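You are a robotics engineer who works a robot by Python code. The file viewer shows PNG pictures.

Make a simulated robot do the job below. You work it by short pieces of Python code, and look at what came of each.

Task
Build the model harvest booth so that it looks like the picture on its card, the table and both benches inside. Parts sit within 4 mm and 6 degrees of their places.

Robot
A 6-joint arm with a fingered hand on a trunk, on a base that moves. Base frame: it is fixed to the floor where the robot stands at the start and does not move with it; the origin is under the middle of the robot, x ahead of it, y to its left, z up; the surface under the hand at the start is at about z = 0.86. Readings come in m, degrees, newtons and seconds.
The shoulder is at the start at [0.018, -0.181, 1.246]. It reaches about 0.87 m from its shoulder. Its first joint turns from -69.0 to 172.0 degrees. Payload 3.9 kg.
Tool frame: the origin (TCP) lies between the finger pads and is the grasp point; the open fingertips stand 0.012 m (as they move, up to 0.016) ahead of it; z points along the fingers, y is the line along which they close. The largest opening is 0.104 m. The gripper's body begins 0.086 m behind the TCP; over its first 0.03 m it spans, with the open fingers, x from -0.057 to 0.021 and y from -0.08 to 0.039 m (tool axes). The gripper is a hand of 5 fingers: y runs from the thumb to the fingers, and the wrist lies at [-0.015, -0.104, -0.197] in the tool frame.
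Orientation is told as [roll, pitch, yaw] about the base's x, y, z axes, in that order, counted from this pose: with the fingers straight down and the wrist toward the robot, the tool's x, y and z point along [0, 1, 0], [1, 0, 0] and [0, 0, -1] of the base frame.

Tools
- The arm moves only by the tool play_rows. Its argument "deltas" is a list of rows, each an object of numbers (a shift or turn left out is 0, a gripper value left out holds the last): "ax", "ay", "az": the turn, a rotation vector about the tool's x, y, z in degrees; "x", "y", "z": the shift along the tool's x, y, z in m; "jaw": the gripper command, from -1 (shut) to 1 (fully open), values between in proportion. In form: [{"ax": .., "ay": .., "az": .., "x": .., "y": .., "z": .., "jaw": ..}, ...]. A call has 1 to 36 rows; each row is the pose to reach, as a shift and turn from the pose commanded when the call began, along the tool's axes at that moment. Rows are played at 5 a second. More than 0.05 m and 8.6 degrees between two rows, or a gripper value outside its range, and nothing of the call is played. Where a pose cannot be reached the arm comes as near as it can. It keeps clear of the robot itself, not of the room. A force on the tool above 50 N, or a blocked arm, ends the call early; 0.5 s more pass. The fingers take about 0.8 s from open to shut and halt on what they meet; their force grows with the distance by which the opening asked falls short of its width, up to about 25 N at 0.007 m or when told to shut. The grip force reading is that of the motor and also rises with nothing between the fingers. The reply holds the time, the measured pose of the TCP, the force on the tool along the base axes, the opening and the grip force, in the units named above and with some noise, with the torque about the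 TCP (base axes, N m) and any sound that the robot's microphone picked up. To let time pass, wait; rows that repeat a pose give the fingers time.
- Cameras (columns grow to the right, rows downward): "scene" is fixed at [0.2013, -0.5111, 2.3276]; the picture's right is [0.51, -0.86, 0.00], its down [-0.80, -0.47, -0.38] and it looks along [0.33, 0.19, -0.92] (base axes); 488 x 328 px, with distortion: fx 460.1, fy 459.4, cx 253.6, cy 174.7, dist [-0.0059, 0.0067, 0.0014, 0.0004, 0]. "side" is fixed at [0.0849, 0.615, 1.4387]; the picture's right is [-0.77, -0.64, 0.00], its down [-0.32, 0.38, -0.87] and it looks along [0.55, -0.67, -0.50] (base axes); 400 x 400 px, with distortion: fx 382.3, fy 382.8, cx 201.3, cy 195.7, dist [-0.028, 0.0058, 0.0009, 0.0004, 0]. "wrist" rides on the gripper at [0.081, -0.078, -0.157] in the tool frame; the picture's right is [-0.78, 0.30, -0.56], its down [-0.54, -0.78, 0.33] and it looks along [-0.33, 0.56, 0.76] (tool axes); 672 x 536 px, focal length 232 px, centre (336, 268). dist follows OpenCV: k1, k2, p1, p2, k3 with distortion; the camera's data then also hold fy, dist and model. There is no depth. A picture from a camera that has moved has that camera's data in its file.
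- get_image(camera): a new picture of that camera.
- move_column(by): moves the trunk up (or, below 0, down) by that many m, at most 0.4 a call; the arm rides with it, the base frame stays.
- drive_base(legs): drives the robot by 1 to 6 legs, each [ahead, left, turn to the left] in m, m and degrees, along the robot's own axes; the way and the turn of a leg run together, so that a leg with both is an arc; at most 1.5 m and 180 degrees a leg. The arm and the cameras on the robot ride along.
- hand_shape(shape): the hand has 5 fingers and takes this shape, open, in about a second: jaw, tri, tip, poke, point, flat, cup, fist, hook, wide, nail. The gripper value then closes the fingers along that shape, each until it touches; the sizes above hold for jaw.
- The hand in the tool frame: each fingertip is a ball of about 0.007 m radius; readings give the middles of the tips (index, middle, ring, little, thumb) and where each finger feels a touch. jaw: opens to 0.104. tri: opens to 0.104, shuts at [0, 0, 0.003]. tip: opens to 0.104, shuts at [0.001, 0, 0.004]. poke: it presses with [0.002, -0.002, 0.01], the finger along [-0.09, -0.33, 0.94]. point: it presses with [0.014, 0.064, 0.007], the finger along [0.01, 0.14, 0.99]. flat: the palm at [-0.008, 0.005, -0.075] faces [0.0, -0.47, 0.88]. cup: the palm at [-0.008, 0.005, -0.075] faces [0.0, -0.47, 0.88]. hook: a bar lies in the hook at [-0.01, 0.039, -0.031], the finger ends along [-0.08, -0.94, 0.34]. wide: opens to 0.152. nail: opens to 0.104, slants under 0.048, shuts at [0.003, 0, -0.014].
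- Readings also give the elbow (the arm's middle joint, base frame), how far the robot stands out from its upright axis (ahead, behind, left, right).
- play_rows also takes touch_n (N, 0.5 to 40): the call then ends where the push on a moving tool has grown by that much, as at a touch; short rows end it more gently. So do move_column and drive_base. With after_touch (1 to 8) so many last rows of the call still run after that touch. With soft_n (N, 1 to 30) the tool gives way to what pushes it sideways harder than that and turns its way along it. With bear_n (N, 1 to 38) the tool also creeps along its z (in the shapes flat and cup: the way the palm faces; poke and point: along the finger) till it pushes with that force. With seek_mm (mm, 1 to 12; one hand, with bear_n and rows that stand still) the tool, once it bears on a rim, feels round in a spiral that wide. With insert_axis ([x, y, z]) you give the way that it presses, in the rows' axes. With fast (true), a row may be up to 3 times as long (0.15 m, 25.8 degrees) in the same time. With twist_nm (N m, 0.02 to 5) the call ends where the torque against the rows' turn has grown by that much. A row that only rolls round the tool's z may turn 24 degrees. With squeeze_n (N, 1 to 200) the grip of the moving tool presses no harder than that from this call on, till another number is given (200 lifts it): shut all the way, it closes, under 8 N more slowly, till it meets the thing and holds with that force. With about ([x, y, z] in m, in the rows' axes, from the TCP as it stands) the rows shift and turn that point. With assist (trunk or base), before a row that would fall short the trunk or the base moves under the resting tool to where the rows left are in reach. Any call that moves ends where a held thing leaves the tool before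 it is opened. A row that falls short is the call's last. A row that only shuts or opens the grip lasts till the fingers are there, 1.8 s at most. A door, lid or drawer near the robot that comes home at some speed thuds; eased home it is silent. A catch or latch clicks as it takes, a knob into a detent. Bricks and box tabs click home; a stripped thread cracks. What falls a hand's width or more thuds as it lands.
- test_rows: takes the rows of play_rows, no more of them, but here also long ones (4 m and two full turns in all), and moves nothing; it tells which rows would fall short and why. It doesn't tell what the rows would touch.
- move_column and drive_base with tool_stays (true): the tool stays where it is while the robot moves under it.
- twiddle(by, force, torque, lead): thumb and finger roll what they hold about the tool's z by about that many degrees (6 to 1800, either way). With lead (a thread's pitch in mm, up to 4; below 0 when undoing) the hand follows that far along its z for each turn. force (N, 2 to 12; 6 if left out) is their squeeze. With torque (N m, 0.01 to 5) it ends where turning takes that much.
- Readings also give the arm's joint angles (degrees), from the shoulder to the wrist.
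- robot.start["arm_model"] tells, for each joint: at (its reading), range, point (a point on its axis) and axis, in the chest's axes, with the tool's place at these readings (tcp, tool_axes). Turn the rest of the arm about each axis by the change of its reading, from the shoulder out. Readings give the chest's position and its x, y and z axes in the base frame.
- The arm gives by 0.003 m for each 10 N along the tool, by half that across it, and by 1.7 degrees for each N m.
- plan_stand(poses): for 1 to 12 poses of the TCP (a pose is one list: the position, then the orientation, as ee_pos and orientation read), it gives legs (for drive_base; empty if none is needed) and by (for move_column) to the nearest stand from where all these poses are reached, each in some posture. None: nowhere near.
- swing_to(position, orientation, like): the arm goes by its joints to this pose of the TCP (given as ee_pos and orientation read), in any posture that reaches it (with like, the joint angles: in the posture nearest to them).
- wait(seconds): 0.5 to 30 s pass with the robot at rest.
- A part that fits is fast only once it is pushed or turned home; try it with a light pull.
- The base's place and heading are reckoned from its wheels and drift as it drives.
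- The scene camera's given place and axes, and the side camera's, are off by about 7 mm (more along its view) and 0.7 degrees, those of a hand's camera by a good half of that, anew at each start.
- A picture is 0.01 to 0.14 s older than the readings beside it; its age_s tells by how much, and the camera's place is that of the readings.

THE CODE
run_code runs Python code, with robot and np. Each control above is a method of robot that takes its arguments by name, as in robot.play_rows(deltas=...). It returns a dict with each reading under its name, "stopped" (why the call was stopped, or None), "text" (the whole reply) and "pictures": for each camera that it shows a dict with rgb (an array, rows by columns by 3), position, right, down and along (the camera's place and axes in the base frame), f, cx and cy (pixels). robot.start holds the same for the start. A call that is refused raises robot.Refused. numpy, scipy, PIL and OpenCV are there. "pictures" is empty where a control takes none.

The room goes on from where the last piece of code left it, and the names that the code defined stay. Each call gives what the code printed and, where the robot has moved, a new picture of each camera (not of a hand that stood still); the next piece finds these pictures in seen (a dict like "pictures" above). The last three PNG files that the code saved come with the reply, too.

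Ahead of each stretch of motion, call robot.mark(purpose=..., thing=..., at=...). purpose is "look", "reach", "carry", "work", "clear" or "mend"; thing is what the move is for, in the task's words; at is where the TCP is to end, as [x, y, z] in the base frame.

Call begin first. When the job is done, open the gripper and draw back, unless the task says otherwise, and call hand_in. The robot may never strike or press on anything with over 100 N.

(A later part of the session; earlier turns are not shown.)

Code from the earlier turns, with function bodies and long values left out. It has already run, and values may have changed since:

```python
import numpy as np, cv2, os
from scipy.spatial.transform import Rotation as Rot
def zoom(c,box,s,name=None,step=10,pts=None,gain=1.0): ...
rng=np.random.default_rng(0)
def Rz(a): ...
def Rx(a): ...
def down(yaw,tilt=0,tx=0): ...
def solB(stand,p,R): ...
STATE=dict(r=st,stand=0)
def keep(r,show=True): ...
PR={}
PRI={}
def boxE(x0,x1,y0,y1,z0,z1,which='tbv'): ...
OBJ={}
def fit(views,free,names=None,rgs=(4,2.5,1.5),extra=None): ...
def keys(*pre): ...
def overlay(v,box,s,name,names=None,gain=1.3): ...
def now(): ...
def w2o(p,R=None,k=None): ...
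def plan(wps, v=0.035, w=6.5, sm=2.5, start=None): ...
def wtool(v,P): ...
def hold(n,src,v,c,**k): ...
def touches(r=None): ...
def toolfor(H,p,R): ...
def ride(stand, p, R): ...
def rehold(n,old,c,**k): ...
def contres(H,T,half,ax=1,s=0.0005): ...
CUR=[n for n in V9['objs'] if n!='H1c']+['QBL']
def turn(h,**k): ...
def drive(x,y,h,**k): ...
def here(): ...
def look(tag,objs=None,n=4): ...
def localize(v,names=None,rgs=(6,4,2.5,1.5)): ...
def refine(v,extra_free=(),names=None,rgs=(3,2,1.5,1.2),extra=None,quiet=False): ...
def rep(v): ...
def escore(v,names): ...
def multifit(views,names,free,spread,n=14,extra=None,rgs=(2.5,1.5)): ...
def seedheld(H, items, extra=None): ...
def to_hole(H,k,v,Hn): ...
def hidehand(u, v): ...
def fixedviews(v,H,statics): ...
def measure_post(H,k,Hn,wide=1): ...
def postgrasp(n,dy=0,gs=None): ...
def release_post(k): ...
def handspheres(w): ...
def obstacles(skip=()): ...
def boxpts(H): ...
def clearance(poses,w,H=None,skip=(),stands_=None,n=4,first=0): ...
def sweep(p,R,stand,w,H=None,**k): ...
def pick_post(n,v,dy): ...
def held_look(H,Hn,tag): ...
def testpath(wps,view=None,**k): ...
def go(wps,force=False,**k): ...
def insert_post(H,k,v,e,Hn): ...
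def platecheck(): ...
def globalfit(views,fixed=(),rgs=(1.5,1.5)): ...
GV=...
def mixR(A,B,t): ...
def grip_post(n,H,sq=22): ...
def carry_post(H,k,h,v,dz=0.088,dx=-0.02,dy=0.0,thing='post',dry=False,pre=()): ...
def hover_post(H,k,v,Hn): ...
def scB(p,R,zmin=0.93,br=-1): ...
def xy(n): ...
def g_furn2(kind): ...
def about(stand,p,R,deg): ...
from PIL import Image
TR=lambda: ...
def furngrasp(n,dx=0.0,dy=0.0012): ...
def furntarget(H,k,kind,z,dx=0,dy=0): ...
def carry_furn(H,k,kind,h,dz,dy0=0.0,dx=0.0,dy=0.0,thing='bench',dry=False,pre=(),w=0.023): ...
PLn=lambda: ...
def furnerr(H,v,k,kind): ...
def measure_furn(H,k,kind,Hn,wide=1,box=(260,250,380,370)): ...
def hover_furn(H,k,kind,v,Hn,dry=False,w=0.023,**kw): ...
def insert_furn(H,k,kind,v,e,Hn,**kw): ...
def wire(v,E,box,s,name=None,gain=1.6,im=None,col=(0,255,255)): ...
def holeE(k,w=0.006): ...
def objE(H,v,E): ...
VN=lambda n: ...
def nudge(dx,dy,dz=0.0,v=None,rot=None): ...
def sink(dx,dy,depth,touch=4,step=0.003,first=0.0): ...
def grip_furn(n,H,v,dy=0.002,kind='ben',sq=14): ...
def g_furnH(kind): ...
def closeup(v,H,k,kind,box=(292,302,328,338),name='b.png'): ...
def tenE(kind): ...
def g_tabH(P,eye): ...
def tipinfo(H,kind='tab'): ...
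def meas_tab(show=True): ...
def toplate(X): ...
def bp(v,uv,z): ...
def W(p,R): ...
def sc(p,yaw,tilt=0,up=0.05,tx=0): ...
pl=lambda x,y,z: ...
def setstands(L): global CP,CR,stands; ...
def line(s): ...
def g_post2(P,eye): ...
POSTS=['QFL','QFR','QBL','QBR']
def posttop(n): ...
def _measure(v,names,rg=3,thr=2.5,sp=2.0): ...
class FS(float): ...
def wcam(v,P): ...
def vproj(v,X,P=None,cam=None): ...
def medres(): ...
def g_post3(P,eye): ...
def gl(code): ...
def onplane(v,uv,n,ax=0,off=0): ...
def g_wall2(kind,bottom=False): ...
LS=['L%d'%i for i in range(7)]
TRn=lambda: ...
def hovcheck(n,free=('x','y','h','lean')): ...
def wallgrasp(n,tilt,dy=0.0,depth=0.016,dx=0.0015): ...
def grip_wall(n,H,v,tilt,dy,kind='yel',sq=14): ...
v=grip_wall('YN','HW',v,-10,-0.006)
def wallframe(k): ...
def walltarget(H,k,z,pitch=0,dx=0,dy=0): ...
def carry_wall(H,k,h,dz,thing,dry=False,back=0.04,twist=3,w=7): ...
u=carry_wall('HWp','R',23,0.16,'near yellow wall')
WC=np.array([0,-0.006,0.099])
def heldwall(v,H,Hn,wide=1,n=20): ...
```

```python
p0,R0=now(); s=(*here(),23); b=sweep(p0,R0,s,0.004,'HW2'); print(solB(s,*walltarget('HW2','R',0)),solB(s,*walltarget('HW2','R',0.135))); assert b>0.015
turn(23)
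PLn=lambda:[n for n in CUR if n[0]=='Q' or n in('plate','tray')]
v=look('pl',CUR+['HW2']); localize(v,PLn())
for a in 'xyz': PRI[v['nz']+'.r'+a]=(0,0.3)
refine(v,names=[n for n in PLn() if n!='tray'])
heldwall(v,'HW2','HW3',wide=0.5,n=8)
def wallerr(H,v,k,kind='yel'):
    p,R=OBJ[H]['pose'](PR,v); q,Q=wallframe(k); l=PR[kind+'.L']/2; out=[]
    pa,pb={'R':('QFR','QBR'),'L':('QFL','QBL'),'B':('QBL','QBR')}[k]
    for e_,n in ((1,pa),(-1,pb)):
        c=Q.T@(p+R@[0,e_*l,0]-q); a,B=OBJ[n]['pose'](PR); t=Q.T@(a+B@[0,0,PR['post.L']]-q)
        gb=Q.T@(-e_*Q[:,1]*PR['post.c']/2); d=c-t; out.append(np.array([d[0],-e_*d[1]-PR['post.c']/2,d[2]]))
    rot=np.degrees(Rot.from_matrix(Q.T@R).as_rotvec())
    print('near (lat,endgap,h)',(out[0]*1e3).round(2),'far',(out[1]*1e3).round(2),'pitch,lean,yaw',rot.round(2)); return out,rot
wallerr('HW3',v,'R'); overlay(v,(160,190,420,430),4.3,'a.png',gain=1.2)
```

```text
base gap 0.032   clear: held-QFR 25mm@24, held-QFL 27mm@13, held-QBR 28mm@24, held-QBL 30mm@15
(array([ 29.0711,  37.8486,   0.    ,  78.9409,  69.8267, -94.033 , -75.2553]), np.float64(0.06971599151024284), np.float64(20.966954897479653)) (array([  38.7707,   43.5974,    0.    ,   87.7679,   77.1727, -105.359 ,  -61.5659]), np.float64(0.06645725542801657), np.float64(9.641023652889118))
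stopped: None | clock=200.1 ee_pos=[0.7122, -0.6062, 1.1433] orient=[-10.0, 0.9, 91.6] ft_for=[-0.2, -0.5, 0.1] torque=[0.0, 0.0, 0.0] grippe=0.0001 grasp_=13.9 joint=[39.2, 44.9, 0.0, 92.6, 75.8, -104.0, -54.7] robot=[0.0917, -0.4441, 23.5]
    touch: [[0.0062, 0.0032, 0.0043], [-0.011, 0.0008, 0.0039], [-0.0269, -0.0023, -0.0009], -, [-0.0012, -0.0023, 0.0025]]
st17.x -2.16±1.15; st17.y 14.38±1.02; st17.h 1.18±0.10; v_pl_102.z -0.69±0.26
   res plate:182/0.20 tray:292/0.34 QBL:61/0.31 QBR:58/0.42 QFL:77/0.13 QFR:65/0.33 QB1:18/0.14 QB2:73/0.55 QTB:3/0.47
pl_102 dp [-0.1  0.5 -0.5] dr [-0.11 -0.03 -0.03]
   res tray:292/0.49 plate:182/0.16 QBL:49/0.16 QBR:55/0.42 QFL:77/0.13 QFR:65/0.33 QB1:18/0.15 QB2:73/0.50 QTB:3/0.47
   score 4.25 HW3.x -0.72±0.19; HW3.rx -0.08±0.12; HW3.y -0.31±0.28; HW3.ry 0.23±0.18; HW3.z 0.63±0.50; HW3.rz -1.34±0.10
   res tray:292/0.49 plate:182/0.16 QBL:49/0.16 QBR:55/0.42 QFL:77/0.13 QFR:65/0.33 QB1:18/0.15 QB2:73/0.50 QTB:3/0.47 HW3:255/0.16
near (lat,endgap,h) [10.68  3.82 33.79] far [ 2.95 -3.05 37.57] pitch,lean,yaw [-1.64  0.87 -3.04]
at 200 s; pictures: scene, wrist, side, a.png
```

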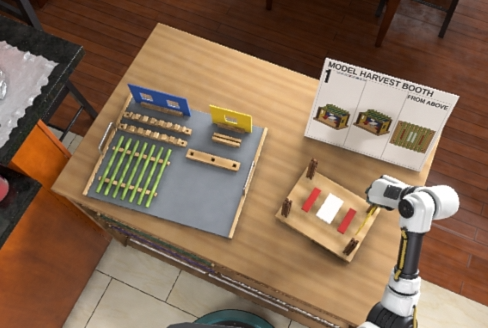

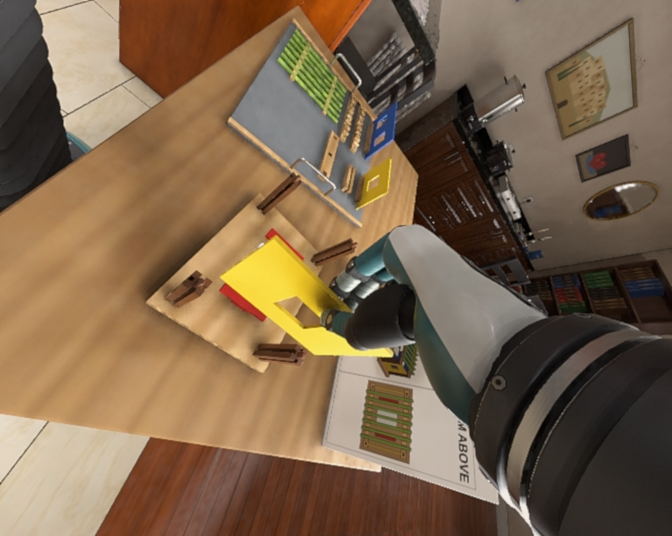

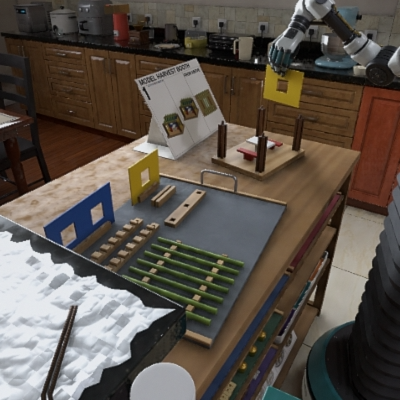

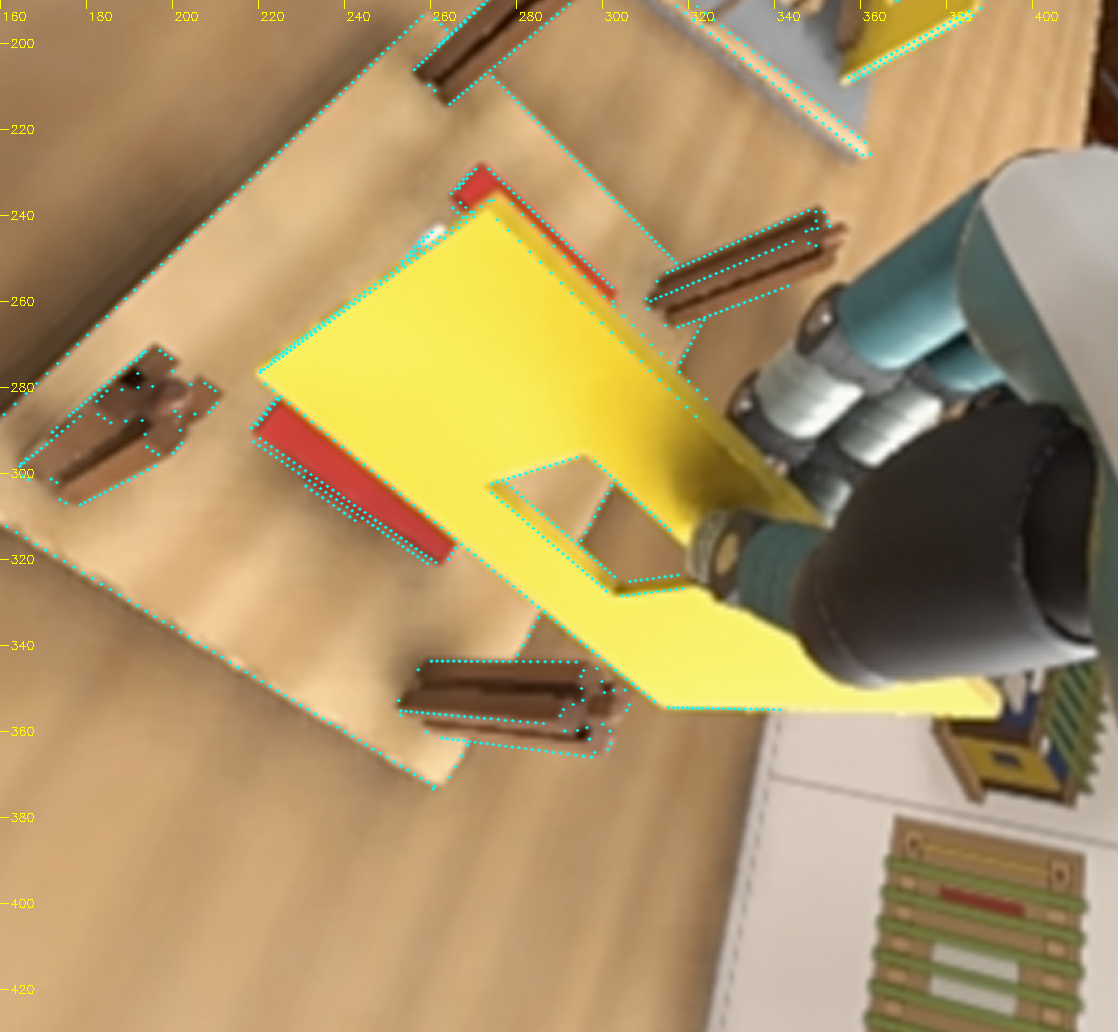

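```python
def walltarget2(H,k,kind,hn,gap,pitch,lat=0.0,yaw=0.0):
    # near lower corner at height hn over the near post's top, 'gap' short of the groove's bottom
    q,Q=wallframe(k); n={'R':'QFR','L':'QFL','B':'QBL'}[k]; a,B=OBJ[n]['pose'](PR); t=a+B@[0,0,PR['post.L']]
    c=t+Q@[lat,-PR['post.c']/2-gap,hn]; R=Q@Rz(yaw)@Rx(pitch)
    return w2o(*toolfor(H,c-R@[0,PR[kind+'.L']/2,0],R))
def measwall(H,k,Hn,kind='yel',box=(180,255,340,375)):
    v=look('ov',CUR+[H]); 
    for a in 'xyz': PRI[v['nz']+'.r'+a]=(0,0.3)
    refine(v,names=[n for n in PLn() if n!='tray'],quiet=True)
    heldwall(v,H,Hn,wide=0.4,n=6); refine(v,names=[n for n in PLn() if n!='tray'],quiet=True,rgs=(1.5,1.2))
    o,rot=wallerr(Hn,v,k,kind); print(touches())
    p,R=OBJ[Hn]['pose'](PR,v); ims=[]
    for e_ in (1,-1):
        cc=vproj(v,(p+R@[0,e_*PR[kind+'.L']/2,0])[None])[0].round().astype(int); bx=(cc[0]-22,cc[1]-18,cc[0]+18,cc[1]+22)
        overlay(v,bx,14,'tmp.png',gain=1.5); ims.append(np.vstack([np.array(Image.open('tmp.png')),zoom(v,bx,14,step=10,gain=1.5)]))
    Image.fromarray(np.hstack(ims)).save('tmp.png'); return v,o,rot
tp,tR=walltarget2('HW3','R','yel',0.005,0.0009,-2.5)
wps=[(tp+[0,0,0.014],tR),(tp,tR,0.006)]
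go(wps,v=0.012,w=2,sm=1.5,view=v)
v,o,rot=measwall('HW3','R','HW4')
```

```text
rows 6 err 0.0001 sv 0.064 margin 12 maxdq 2 elbowz 1.178 W1z 1.337 qend [  34.   47.   92.   79. -100.  -61.]
  t 201.7 stop:  F [-0.6, 0.4, 0.3] w 0.0001 gf 13.7 miss [0.7 1.6 2.5] [-0.02 -0.08  0.21] []
ov_103 dp [-0.6  1.1 -2.1] dr [-0.39  0.08 -0.18]
   score 4.44 HW4.x 0.12±0.18; HW4.rx -0.38±0.12; HW4.y -0.27±0.29; HW4.ry 0.62±0.19; HW4.z 0.09±0.52; HW4.rz -1.12±0.10
   res plate:184/0.18 QBL:30/0.22 QBR:63/1.16 QFL:83/0.13 QFR:57/0.28 QB1:47/0.28 QB2:31/0.97 HW4:250/0.19
ov_103 dp [-0.5  1.5 -2. ] dr [-0.46  0.09 -0.17]
near (lat,endgap,h) [ 0.47 -0.26  6.25] far [ 3.57  0.87 10.54] pitch,lean,yaw [-1.87  0.38  1.21]
[[0.0073, 0.0025, 0.0043], [-0.0116, 0.0011, 0.0035], [-0.0264, -0.0011, 0.0002], None, [-0.0005, -0.0032, 0.0033]]
at 202 s; pictures: scene, wrist, side, tmp.png
```

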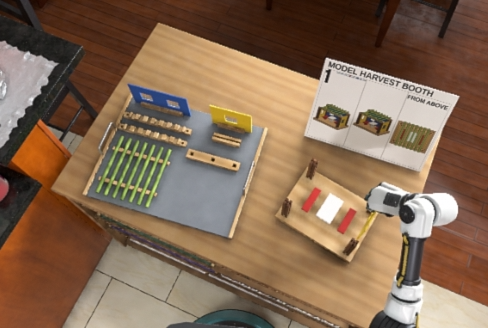

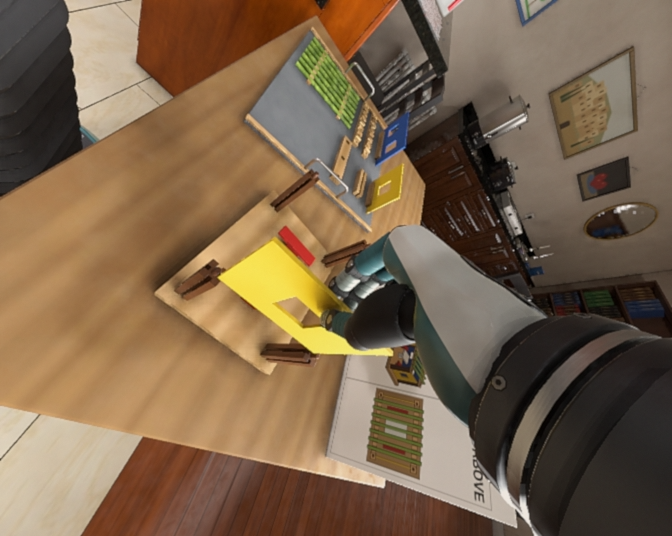

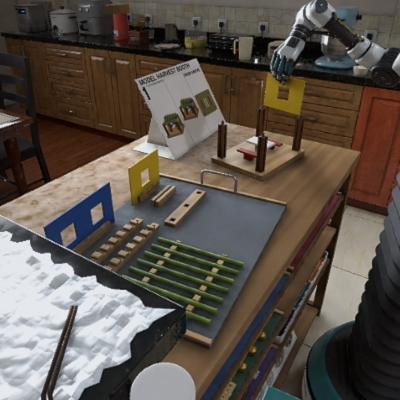

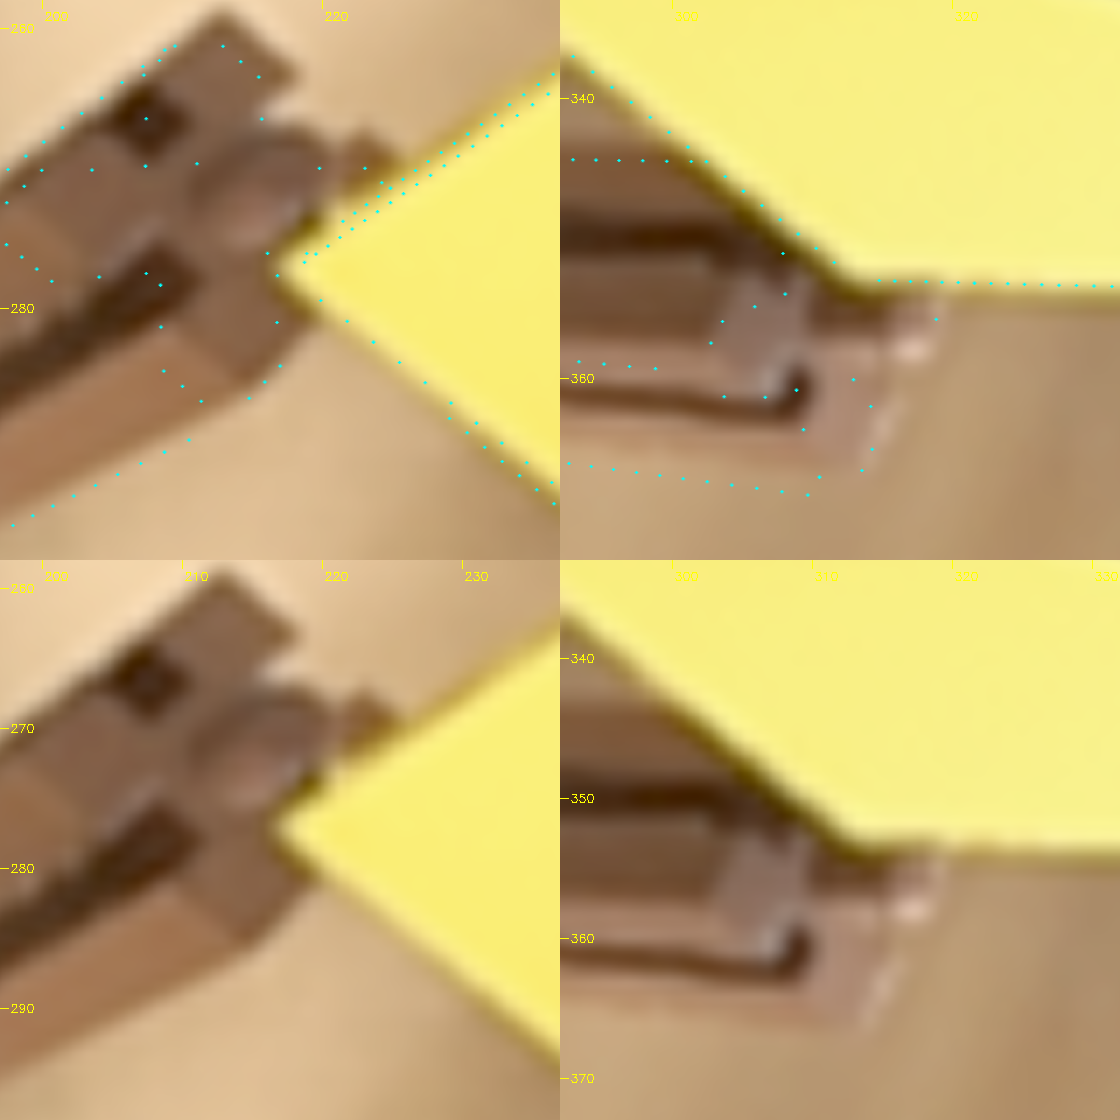

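```python
overlay(v,(140,160,390,400),4.5,'b.png',gain=1.2)
def g_plate(P,eye):
    a,b,t,h=P['plate.Lx']/2,P['plate.Ly']/2,P['plate.t'],P['plate.hw']/2
    return boxE(-a,a,-b,b,-t,0,'tvb'),[(-a,a,-b,b,-t,0)]
g_plate_old=OBJ['plate']['g']; print(PR['plate.t'])
vs=dict(x=.0012,y=.0012,z=.0012,rx=.2,ry=.2,rz=.15)
def mrefine(v,names,n=10):
    ks=keys(v['nz']); x0={k:PR[k] for k in ks}; best=None
    for i in range(n):
        for k in ks: PR[k]=x0[k]+(0 if i==0 else rng.normal()*vs[k.split('.')[-1]])
        fit([v],ks,names=names,rgs=(3,2,1.3)); s_=escore(v,[m for m in names if m in v['objs']])
        if best is None or s_>best[0]: best=(s_,{k:PR[k] for k in ks})
    PR.update(best[1]); refine(v,names=names,rgs=(1.5,1.2))
mrefine(v,POSTS+['QB1','QB2','QTB'])
overlay(v,(140,160,390,400),4.5,'a.png',gain=1.2); wallerr('HW4',v,'R')
```

```text
0.01599880985922768
ov_103 dp [-1.  -1.8 -1.6] dr [-0.12  0.01 -0.14]
   res HW4:250/0.19 plate:183/0.11 QFL:83/0.12 QFR:70/0.15 QBL:40/0.27 QBR:63/0.20 QB1:56/0.14 QB2:23/0.24
near (lat,endgap,h) [-2.2  -0.43  6.48] far [ 0.96  1.05 10.95] pitch,lean,yaw [-1.94  0.04  1.24]
at 202 s; pictures: b.png, a.png
```

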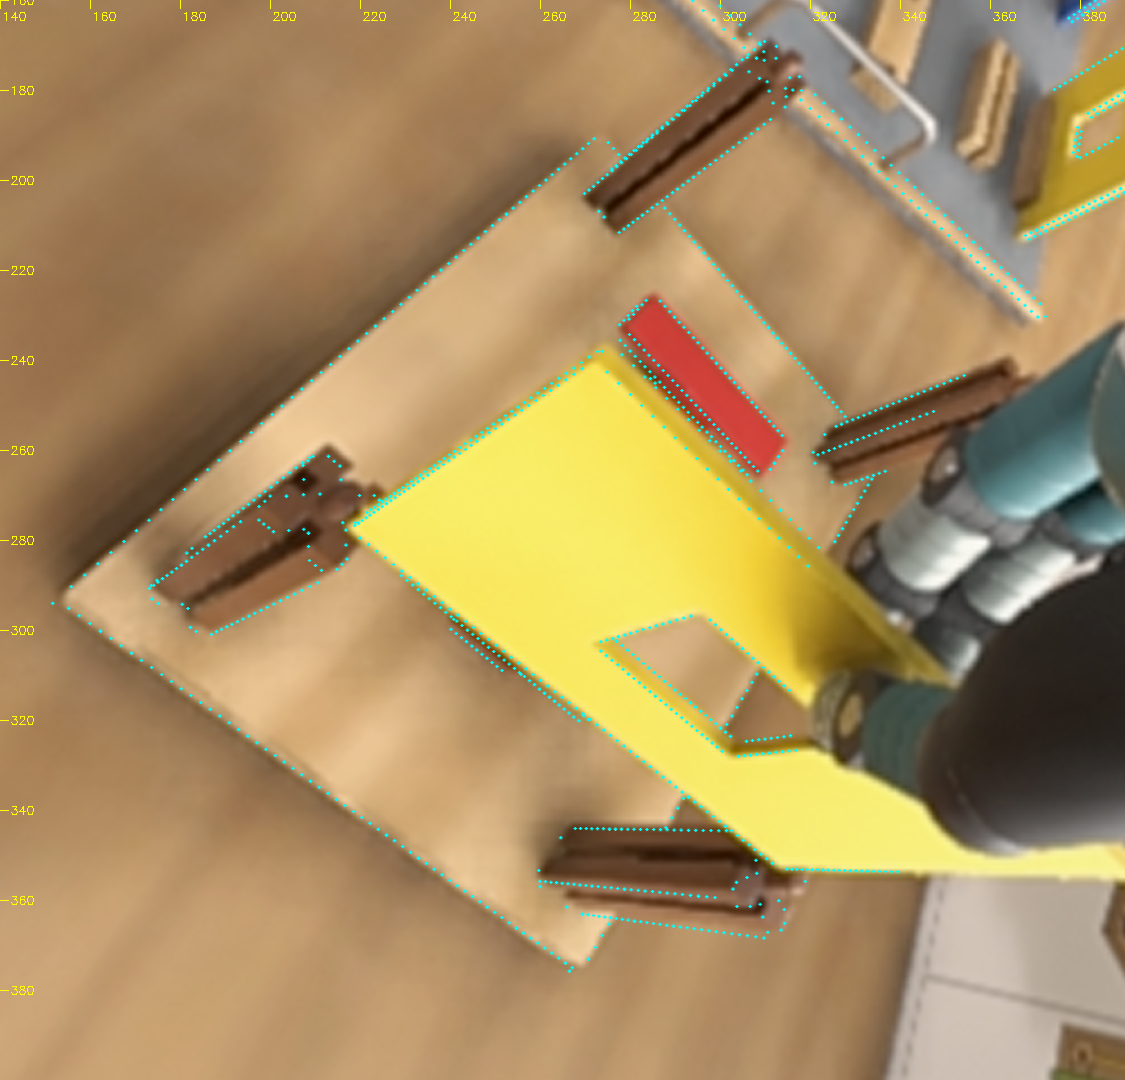

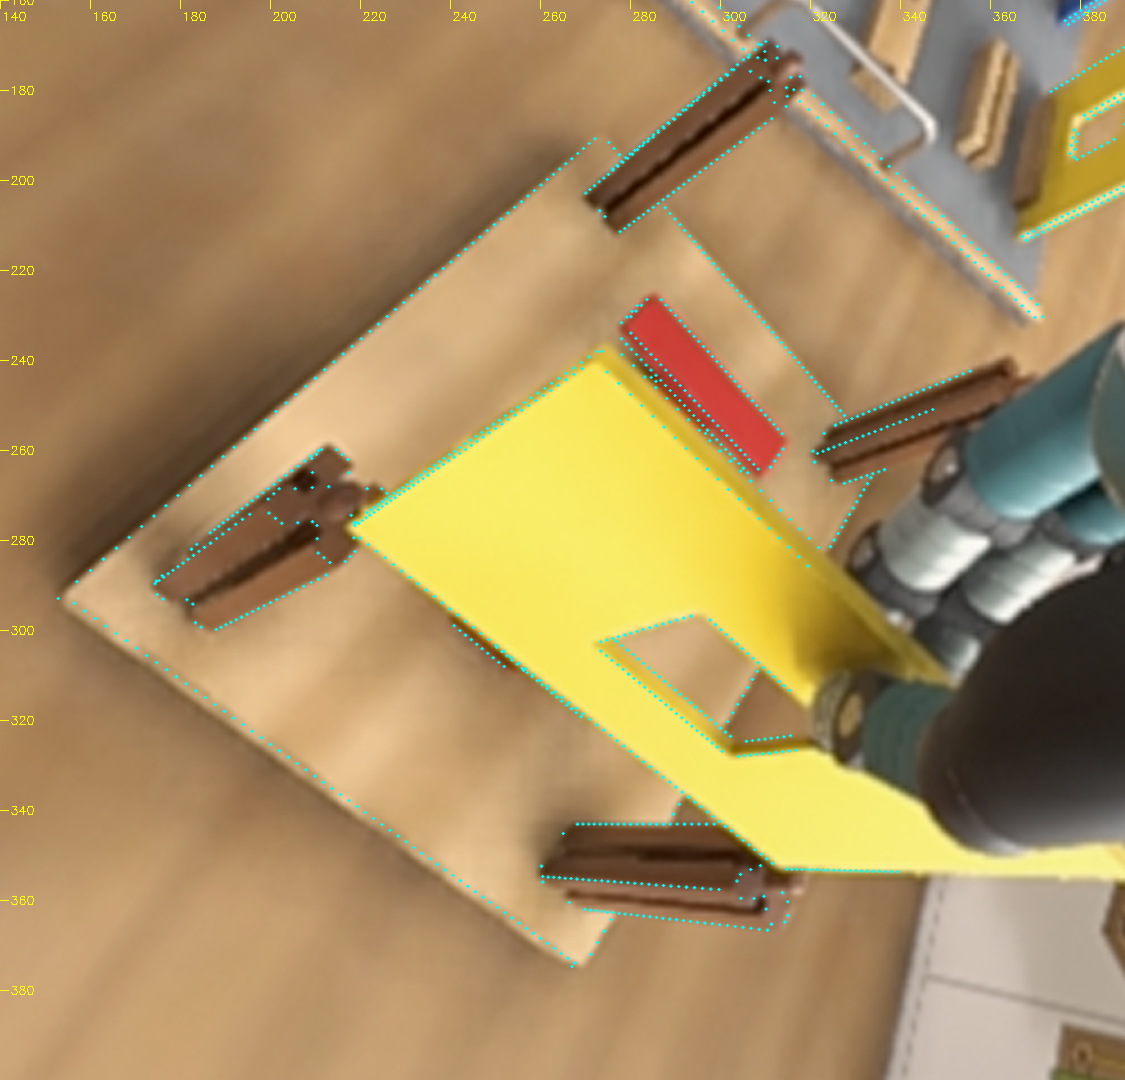

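```python
OBJ['plate']['g']=g_plate
PQ=lambda:[n for n in CUR if n[0]=='Q']
def measwall(H,k,Hn,kind='yel',wide=0.4):
    v=look('ov',CUR+[H]); 
    for a in 'xyz': PRI[v['nz']+'.r'+a]=(0,0.3); PRI[v['nz']+'.'+a]=(PRI[v['nz']+'.'+a][0],0.002)
    heldwall(v,H,Hn,wide=wide,n=6); mrefine(v,PQ(),n=6); refine(v,names=PQ()+['plate'],quiet=True,rgs=(1.2,1.0))
    o,rot=wallerr(Hn,v,k,kind); print(touches())
    p,R=OBJ[Hn]['pose'](PR,v); ims=[]
    for e_ in (1,-1):
        cc=vproj(v,(p+R@[0,e_*PR[kind+'.L']/2,0])[None])[0].round().astype(int); bx=(cc[0]-22,cc[1]-18,cc[0]+18,cc[1]+22)
        overlay(v,bx,14,'tmp.png',gain=1.5); ims.append(np.vstack([np.array(Image.open('tmp.png')),zoom(v,bx,14,step=10,gain=1.5)]))
    Image.fromarray(np.hstack(ims)).save('tmp.png'); return v,o,rot
tp,tR=walltarget2('HW4','R','yel',0.0025,0.0010,-2.5)
go([(tp,tR,0.003)],w=1,sm=1,view=v)
v,o,rot=measwall('HW4','R','HW5')
```

```text
rows 3 err 0.0000 sv 0.063 margin 16 maxdq 1 elbowz 1.177 W1z 1.334 qend [ 33.  48.  93.  79. -98. -60.]
  t 202.6 stop:  F [0.2, -0.2, -1.0] w 0.0001 gf 13.8 miss [ 0.6 -0.2 -1. ] [0.41 0.24 0.14] []
   score 4.33 HW5.x 0.05±0.16; HW5.rx -1.48±0.12; HW5.y 0.01±0.31; HW5.ry 0.59±0.18; HW5.z 0.55±0.57; HW5.rz -2.43±0.10
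   res HW5:245/0.24
ov_104 dp [-0.7 -0.4 -0.2] dr [-0.13  0.06  0.08]
   res HW5:245/0.24 QBL:42/0.21 QBR:66/0.22 QFL:84/0.14 QFR:72/0.12 QB1:63/0.25 QB2:20/0.44 QTB:22/0.36
ov_104 dp [-1.2 -0.8  1. ] dr [-0.22 -0.    0.08]
near (lat,endgap,h) [-2.97 -1.13  3.27] far [4.32 1.87 6.74] pitch,lean,yaw [-1.52 -1.12  2.87]
[[0.0079, 0.0022, 0.004], [-0.0106, 0.0006, 0.0039], [-0.0275, -0.0011, -0.0006], None, [-0.0002, -0.0027, 0.003]]
at 203 s; pictures: scene, wrist, side, tmp.png
```

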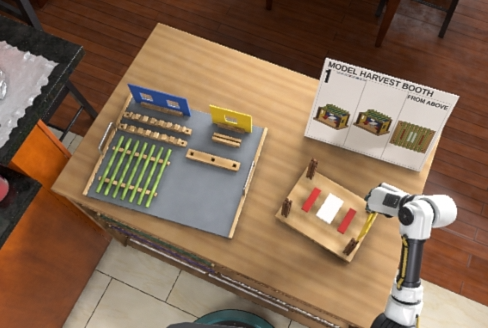

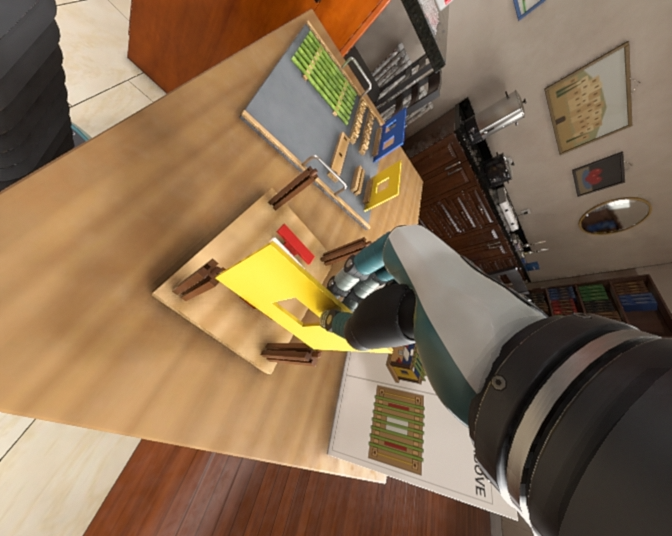

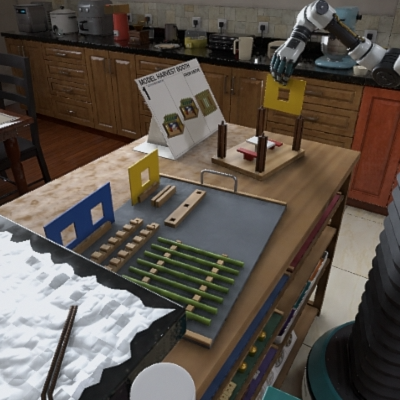

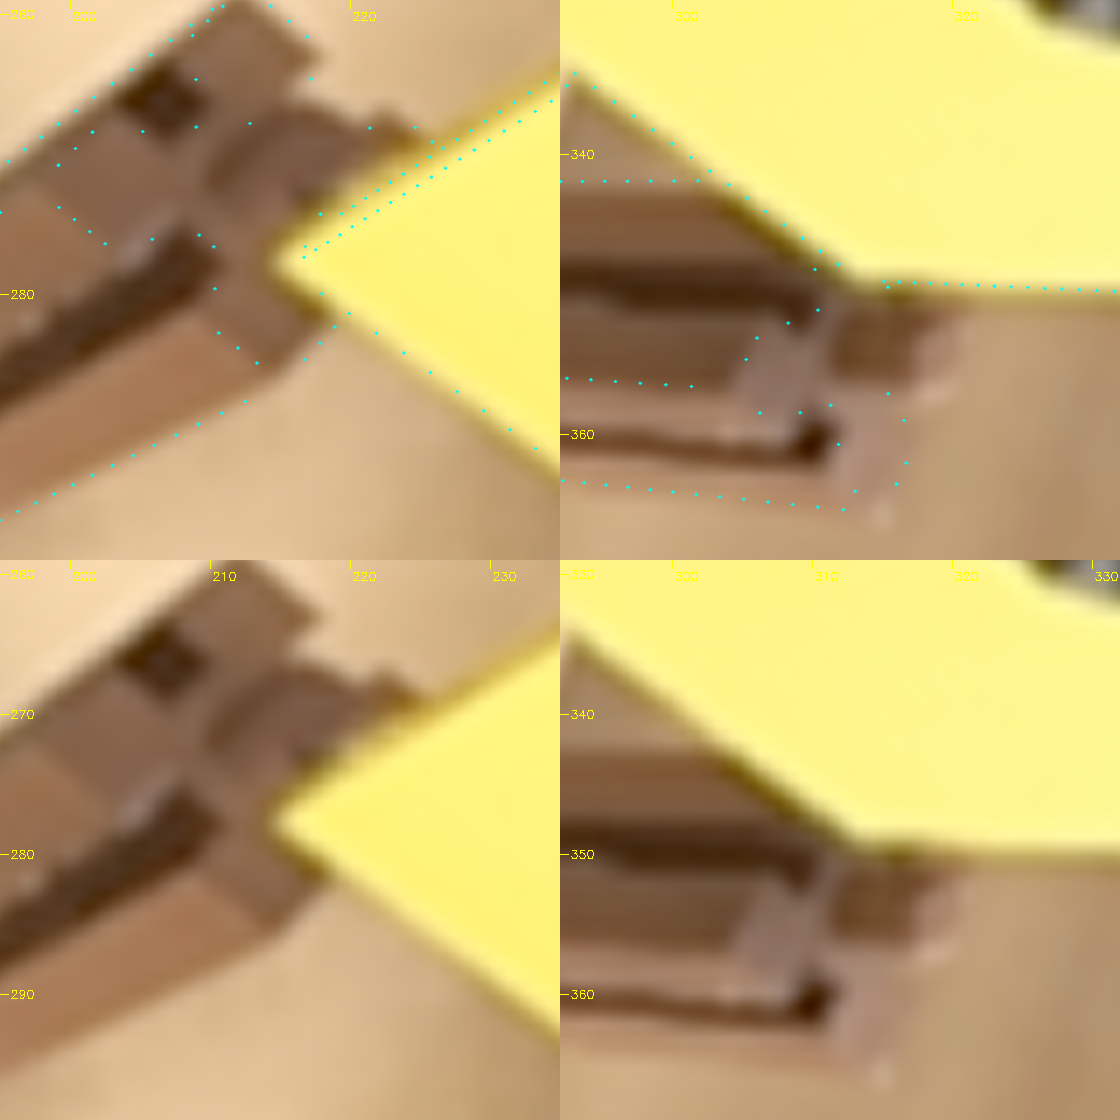

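```python
def heldrot(H):
    a,B=OBJ[H]['loc'](PR); a0,B0=OBJ['HW']['loc'](PR); l=PR['yel.L']/2
    print('   rot',np.degrees(Rot.from_matrix(B@B0.T).as_rotvec()).round(2),'corners',((a+B@[0,l,0])*1e3).round(1),((a+B@[0,-l,0])*1e3).round(1))
for H in ('HW2','HW3','HW4','HW5'): heldrot(H)
Hp='HW5'
for i in range(3):
    r=keep(robot.wait(seconds=0.5),False); w=look('w',CUR+[Hp],n=1); mrefine(w,PQ(),n=1); Hn='HW5_%d'%i; heldwall(w,Hp,Hn,wide=0.6,n=8); heldrot(Hn); Hp=Hn
    print(r['clock'],r['grasp_force'],r['ft_force'],np.array(r['fingertips'])[[0,1,2,4]].ravel(),touches())
```

```text
rot [ 1.33 -1.97  8.58] corners [90.3 13.2 92.6] [-52.6 -11.4 113.1]
   rot [ 1.24 -1.74  7.25] corners [90.2 10.8 92.9] [-53.1 -10.3 114. ]
   rot [ 0.88 -1.11  6.13] corners [91.5  9.3 91.9] [-52.   -8.9 114.7]
   rot [-0.59 -0.46  3.71] corners [92.8  7.5 91.2] [-51.1  -4.  115.9]
w_105 dp [-0.9 -0.5 -0.3] dr [-0.07  0.02  0.07]
   res QBL:45/0.18 QBR:66/0.21 QFL:87/0.15 QFR:71/0.12 QB1:62/0.24 QB2:20/0.42 QTB:22/0.38
   score 4.26 HW5_0.x -0.07±0.18; HW5_0.rx 0.05±0.12; HW5_0.y 0.07±0.31; HW5_0.ry -0.06±0.19; HW5_0.z 0.17±0.57; HW5_0.rz -0.01±0.10
   res QBL:45/0.18 QBR:66/0.21 QFL:87/0.15 QFR:71/0.12 QB1:62/0.24 QB2:20/0.42 QTB:22/0.38 HW5_0:247/0.23
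   rot [-0.54 -0.52  3.69] corners [92.7  7.5 91.5] [-51.2  -4.  116. ]
203.1 13.7 [-0.4, -0.1, -0.5] [ 0.0069  0.006   0.0047 -0.0115  0.0064  0.0036 -0.0277  0.0054  0.0007  0.0001 -0.0085  0.003 ] [[0.0081, 0.0019, 0.0045], [-0.011, 0.001, 0.0035], [-0.0267, 0.0, 0.0], None, [-0.0007, -0.0027, 0.0033]]
w_106 dp [-0.8 -0.5 -0.4] dr [-0.09  0.02  0.06]
   res QBL:41/0.19 QBR:67/0.21 QFL:86/0.15 QFR:72/0.12 QB1:63/0.23 QB2:19/0.41 QTB:23/0.34
   score 4.35 HW5_1.x -0.03±0.18; HW5_1.rx -0.07±0.12; HW5_1.y -0.00±0.31; HW5_1.ry -0.01±0.19; HW5_1.z 0.11±0.57; HW5_1.rz 0.00±0.10
   res QBL:41/0.19 QBR:67/0.21 QFL:86/0.15 QFR:72/0.12 QB1:63/0.23 QB2:19/0.41 QTB:23/0.34 HW5_1:244/0.23
   rot [-0.61 -0.53  3.7 ] corners [92.6  7.6 91.6] [-51.3  -3.8 116.1]
203.6 14.2 [1.2, -0.7, -0.5] [ 0.0069  0.006   0.0047 -0.0115  0.0064  0.0036 -0.0277  0.0054  0.0007  0.0001 -0.0085  0.003 ] [[0.0079, 0.0015, 0.0037], [-0.0112, 0.0009, 0.0041], [-0.0272, -0.0011, 0.0004], None, [-0.001, -0.0027, 0.0028]]
w_107 dp [-0.6 -0.5 -0.4] dr [-0.08  0.04  0.11]
   res QBL:44/0.17 QBR:67/0.23 QFL:86/0.12 QFR:72/0.12 QB1:63/0.25 QB2:20/0.60 QTB:25/0.29
   score 4.41 HW5_2.x 0.29±0.14; HW5_2.rx -0.48±0.11; HW5_2.y -0.27±0.31; HW5_2.ry 0.11±0.18; HW5_2.z -0.35±0.56; HW5_2.rz -0.19±0.10
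   res QBL:44/0.17 QBR:67/0.23 QFL:86/0.12 QFR:72/0.12 QB1:63/0.25 QB2:20/0.60 QTB:25/0.29 HW5_2:245/0.22
   rot [-1.09 -0.4   3.51] corners [93.1  7.7 91. ] [-50.8  -3.  115.9]
204.1 13.7 [0.4, -0.1, -0.5] [ 0.0069  0.006   0.0047 -0.0115  0.0064  0.0036 -0.0269  0.0052  0.0008  0.     -0.0079  0.0038] [[0.0081, 0.0017, 0.0037], [-0.0115, 0.001, 0.003], [-0.0264, -0.0011, 0.0], None, [0.0001, -0.0032, 0.003]]
at 204 s; pictures: scene, wrist, side
```

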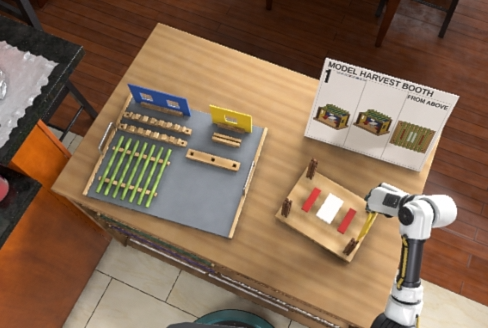

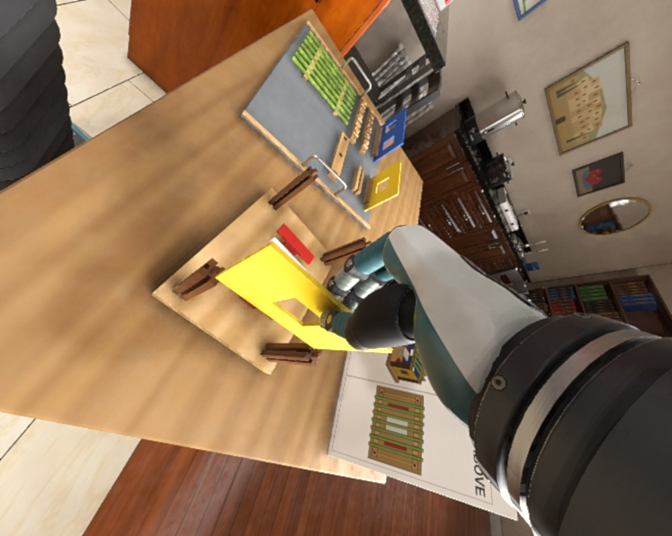

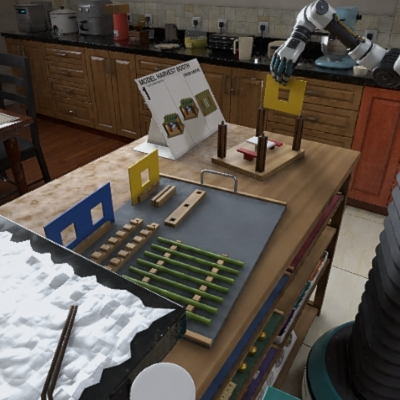

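```python
v=w; wallerr('HW5_2',v,'R')
tp,tR=walltarget2('HW5_2','R','yel',0.002,0.0012,-2.5)
go([(tp,tR,0.002)],w=0.8,sm=1,view=v)
v,o,rot=measwall('HW5_2','R','HW6'); heldrot('HW6')
```

```text
near (lat,endgap,h) [-2.24 -0.93  2.12] far [5.91 1.71 5.35] pitch,lean,yaw [-1.41 -1.69  3.21]
rows 6 err 0.0000 sv 0.063 margin 17 maxdq 1 elbowz 1.173 W1z 1.333 qend [ 32.  48.  96.  76. -97. -56.]
  t 205.7 stop:  F [0.0, -0.4, -0.4] w 0.0001 gf 14.0 miss [ 0.3 -0.1  2.2] [-0.01 -0.19 -0.38] []
   score 4.39 HW6.x -0.02±0.16; HW6.rx -0.44±0.11; HW6.y -0.01±0.31; HW6.ry -0.26±0.19; HW6.z 0.17±0.57; HW6.rz 0.88±0.10
   res HW6:244/0.22
ov_108 dp [ 0.2 -0.2 -0.9] dr [-0.18  0.1  -0.01]
   res HW6:244/0.22 QBL:56/0.13 QBR:57/0.22 QFL:87/0.18 QFR:72/0.13 QB1:67/0.24 QTB:49/0.27
ov_108 dp [-0.3 -0.5  0. ] dr [-0.25  0.02 -0.01]
near (lat,endgap,h) [1.55 2.1  3.52] far [-1.41 -1.37 10.53] pitch,lean,yaw [-2.93 -0.36 -1.15]
[[0.0082, 0.0022, 0.0039], [-0.0113, 0.0, 0.0037], [-0.0258, -0.0009, 0.0001], None, [0.0, -0.0028, 0.0033]]
   rot [-1.54 -0.66  4.38] corners [92.5  9.8 91.5] [-51.3  -3.  115.8]
at 206 s; pictures: scene, wrist, side, tmp.png
```

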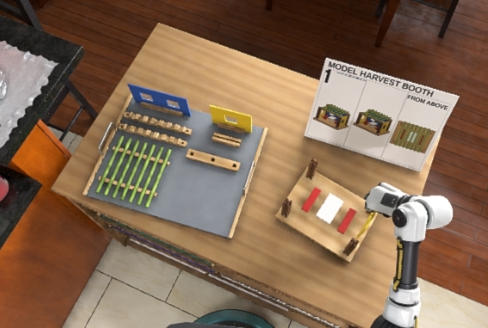

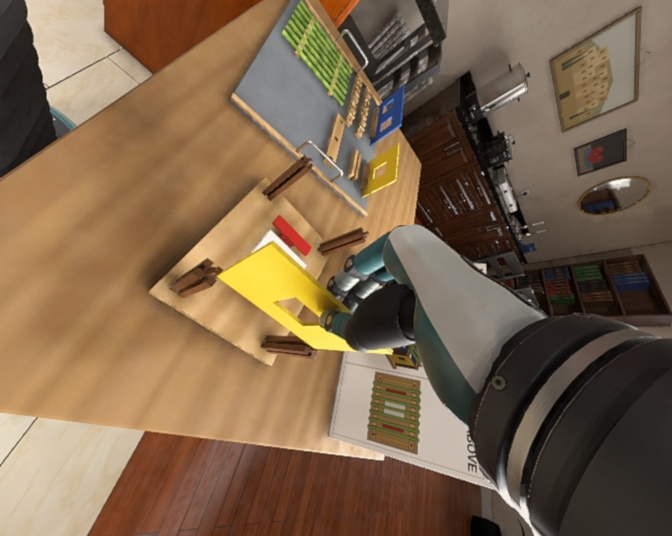

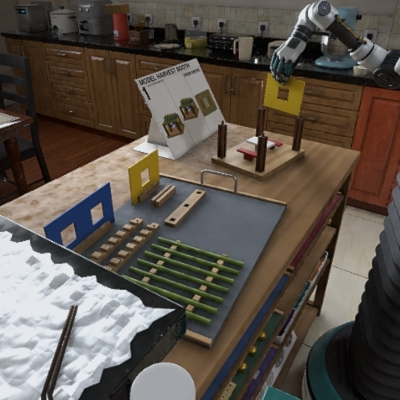

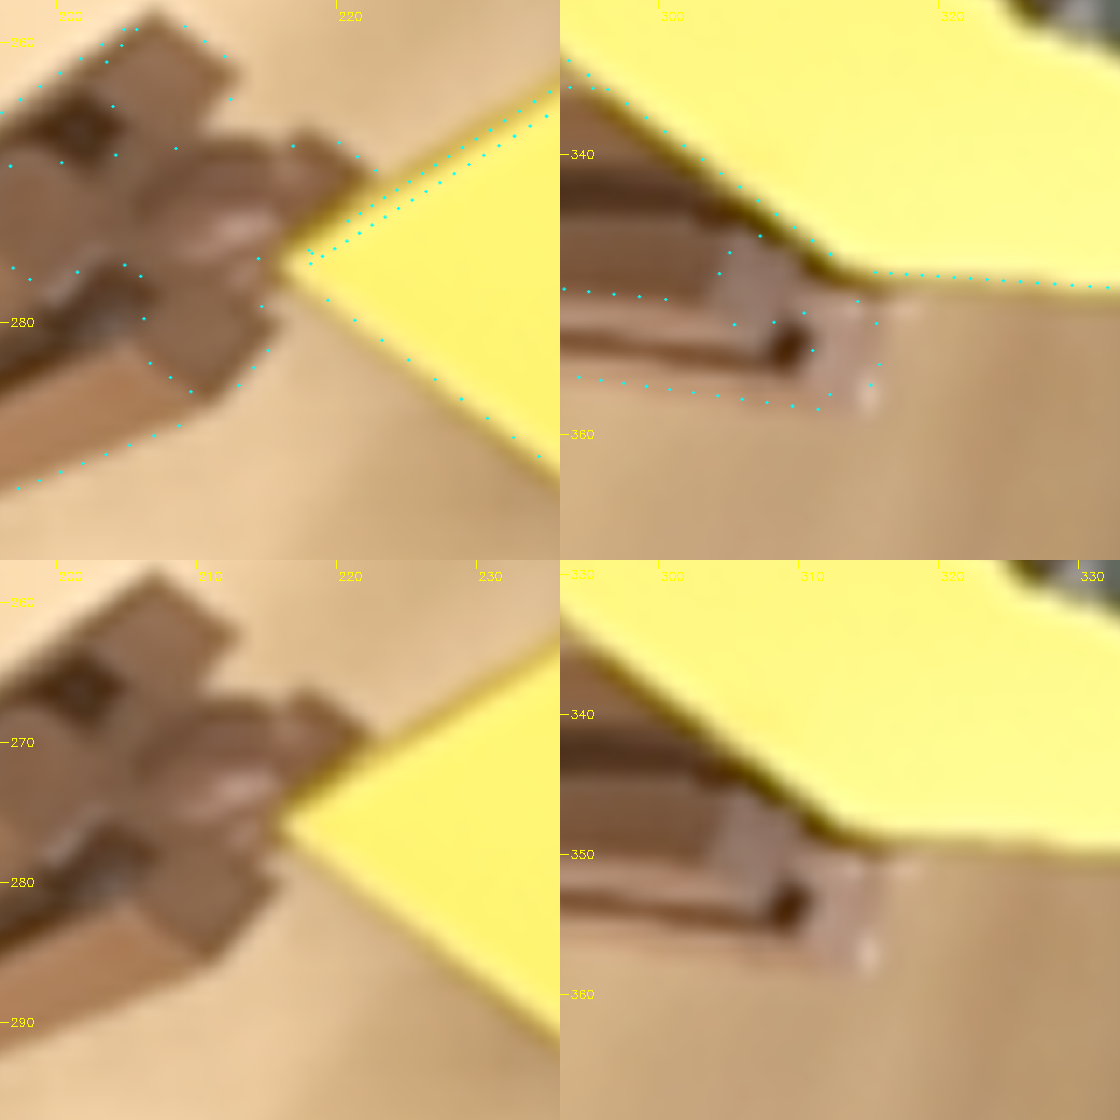

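```python
tp,tR=walltarget2('HW6','R','yel',0.004,0.0008,-2.9)
go([(tp,tR,0.002)],w=0.8,sm=1,view=v,squeeze_n=200,post=[-1,-1,-1])
v,o,rot=measwall('HW6','R','HW7',wide=1); heldrot('HW7'); print(np.array(STATE['r']['fingertips']))
```

```text
rows 3 err 0.0000 sv 0.063 margin 17 maxdq 1 elbowz 1.174 W1z 1.335 qend [ 32.  47.  96.  75. -98. -57.]
  t 206.9 stop:  F [0.7, -0.7, 0.5] w 0.0001 gf 25.2 miss [ 2.2  1.4 -0.3] [ 0.27 -0.28 -0.13] ['mean force: [0.2, 0.06, -0.27]']
   score 2.99 HW7.x 0.25±0.19; HW7.rx 0.70±0.17; HW7.y 1.28±0.35; HW7.ry -2.70±0.27; HW7.z 1.65±0.65; HW7.rz 7.31±0.25
   res HW7:178/0.27
ov_109 dp [-1.1 -1.3 -0.9] dr [-0.16  0.14 -0.01]
   res HW7:178/0.27 QBL:60/0.16 QBR:50/0.20 QFL:86/0.12 QFR:73/0.09 QB1:59/0.23 QB2:46/0.78 QTB:24/0.42
ov_109 dp [-1.3 -1.4  0. ] dr [-0.27  0.13 -0.  ]
near (lat,endgap,h) [12.35  8.01 -1.69] far [-6.4  -5.52 12.88] pitch,lean,yaw [-5.98 -0.94 -7.32]
[[0.0044, 0.0036, 0.004], [-0.0105, 0.0004, 0.0032], [-0.026, -0.0039, -0.0015], None, [-0.0004, -0.002, 0.0029]]
   rot [-0.89 -3.48 11.65] corners [86.6 21.7 97.7] [-55.4  -9.6 115. ]
[[ 0.0049  0.0076  0.004 ]
 [-0.0112  0.0047  0.0032]
 [-0.0275  0.0014 -0.0006]
 [-0.0415  0.0043 -0.0135]
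 [ 0.0002 -0.0064  0.0036]]
at 207 s; pictures: scene, wrist, side, tmp.png
```

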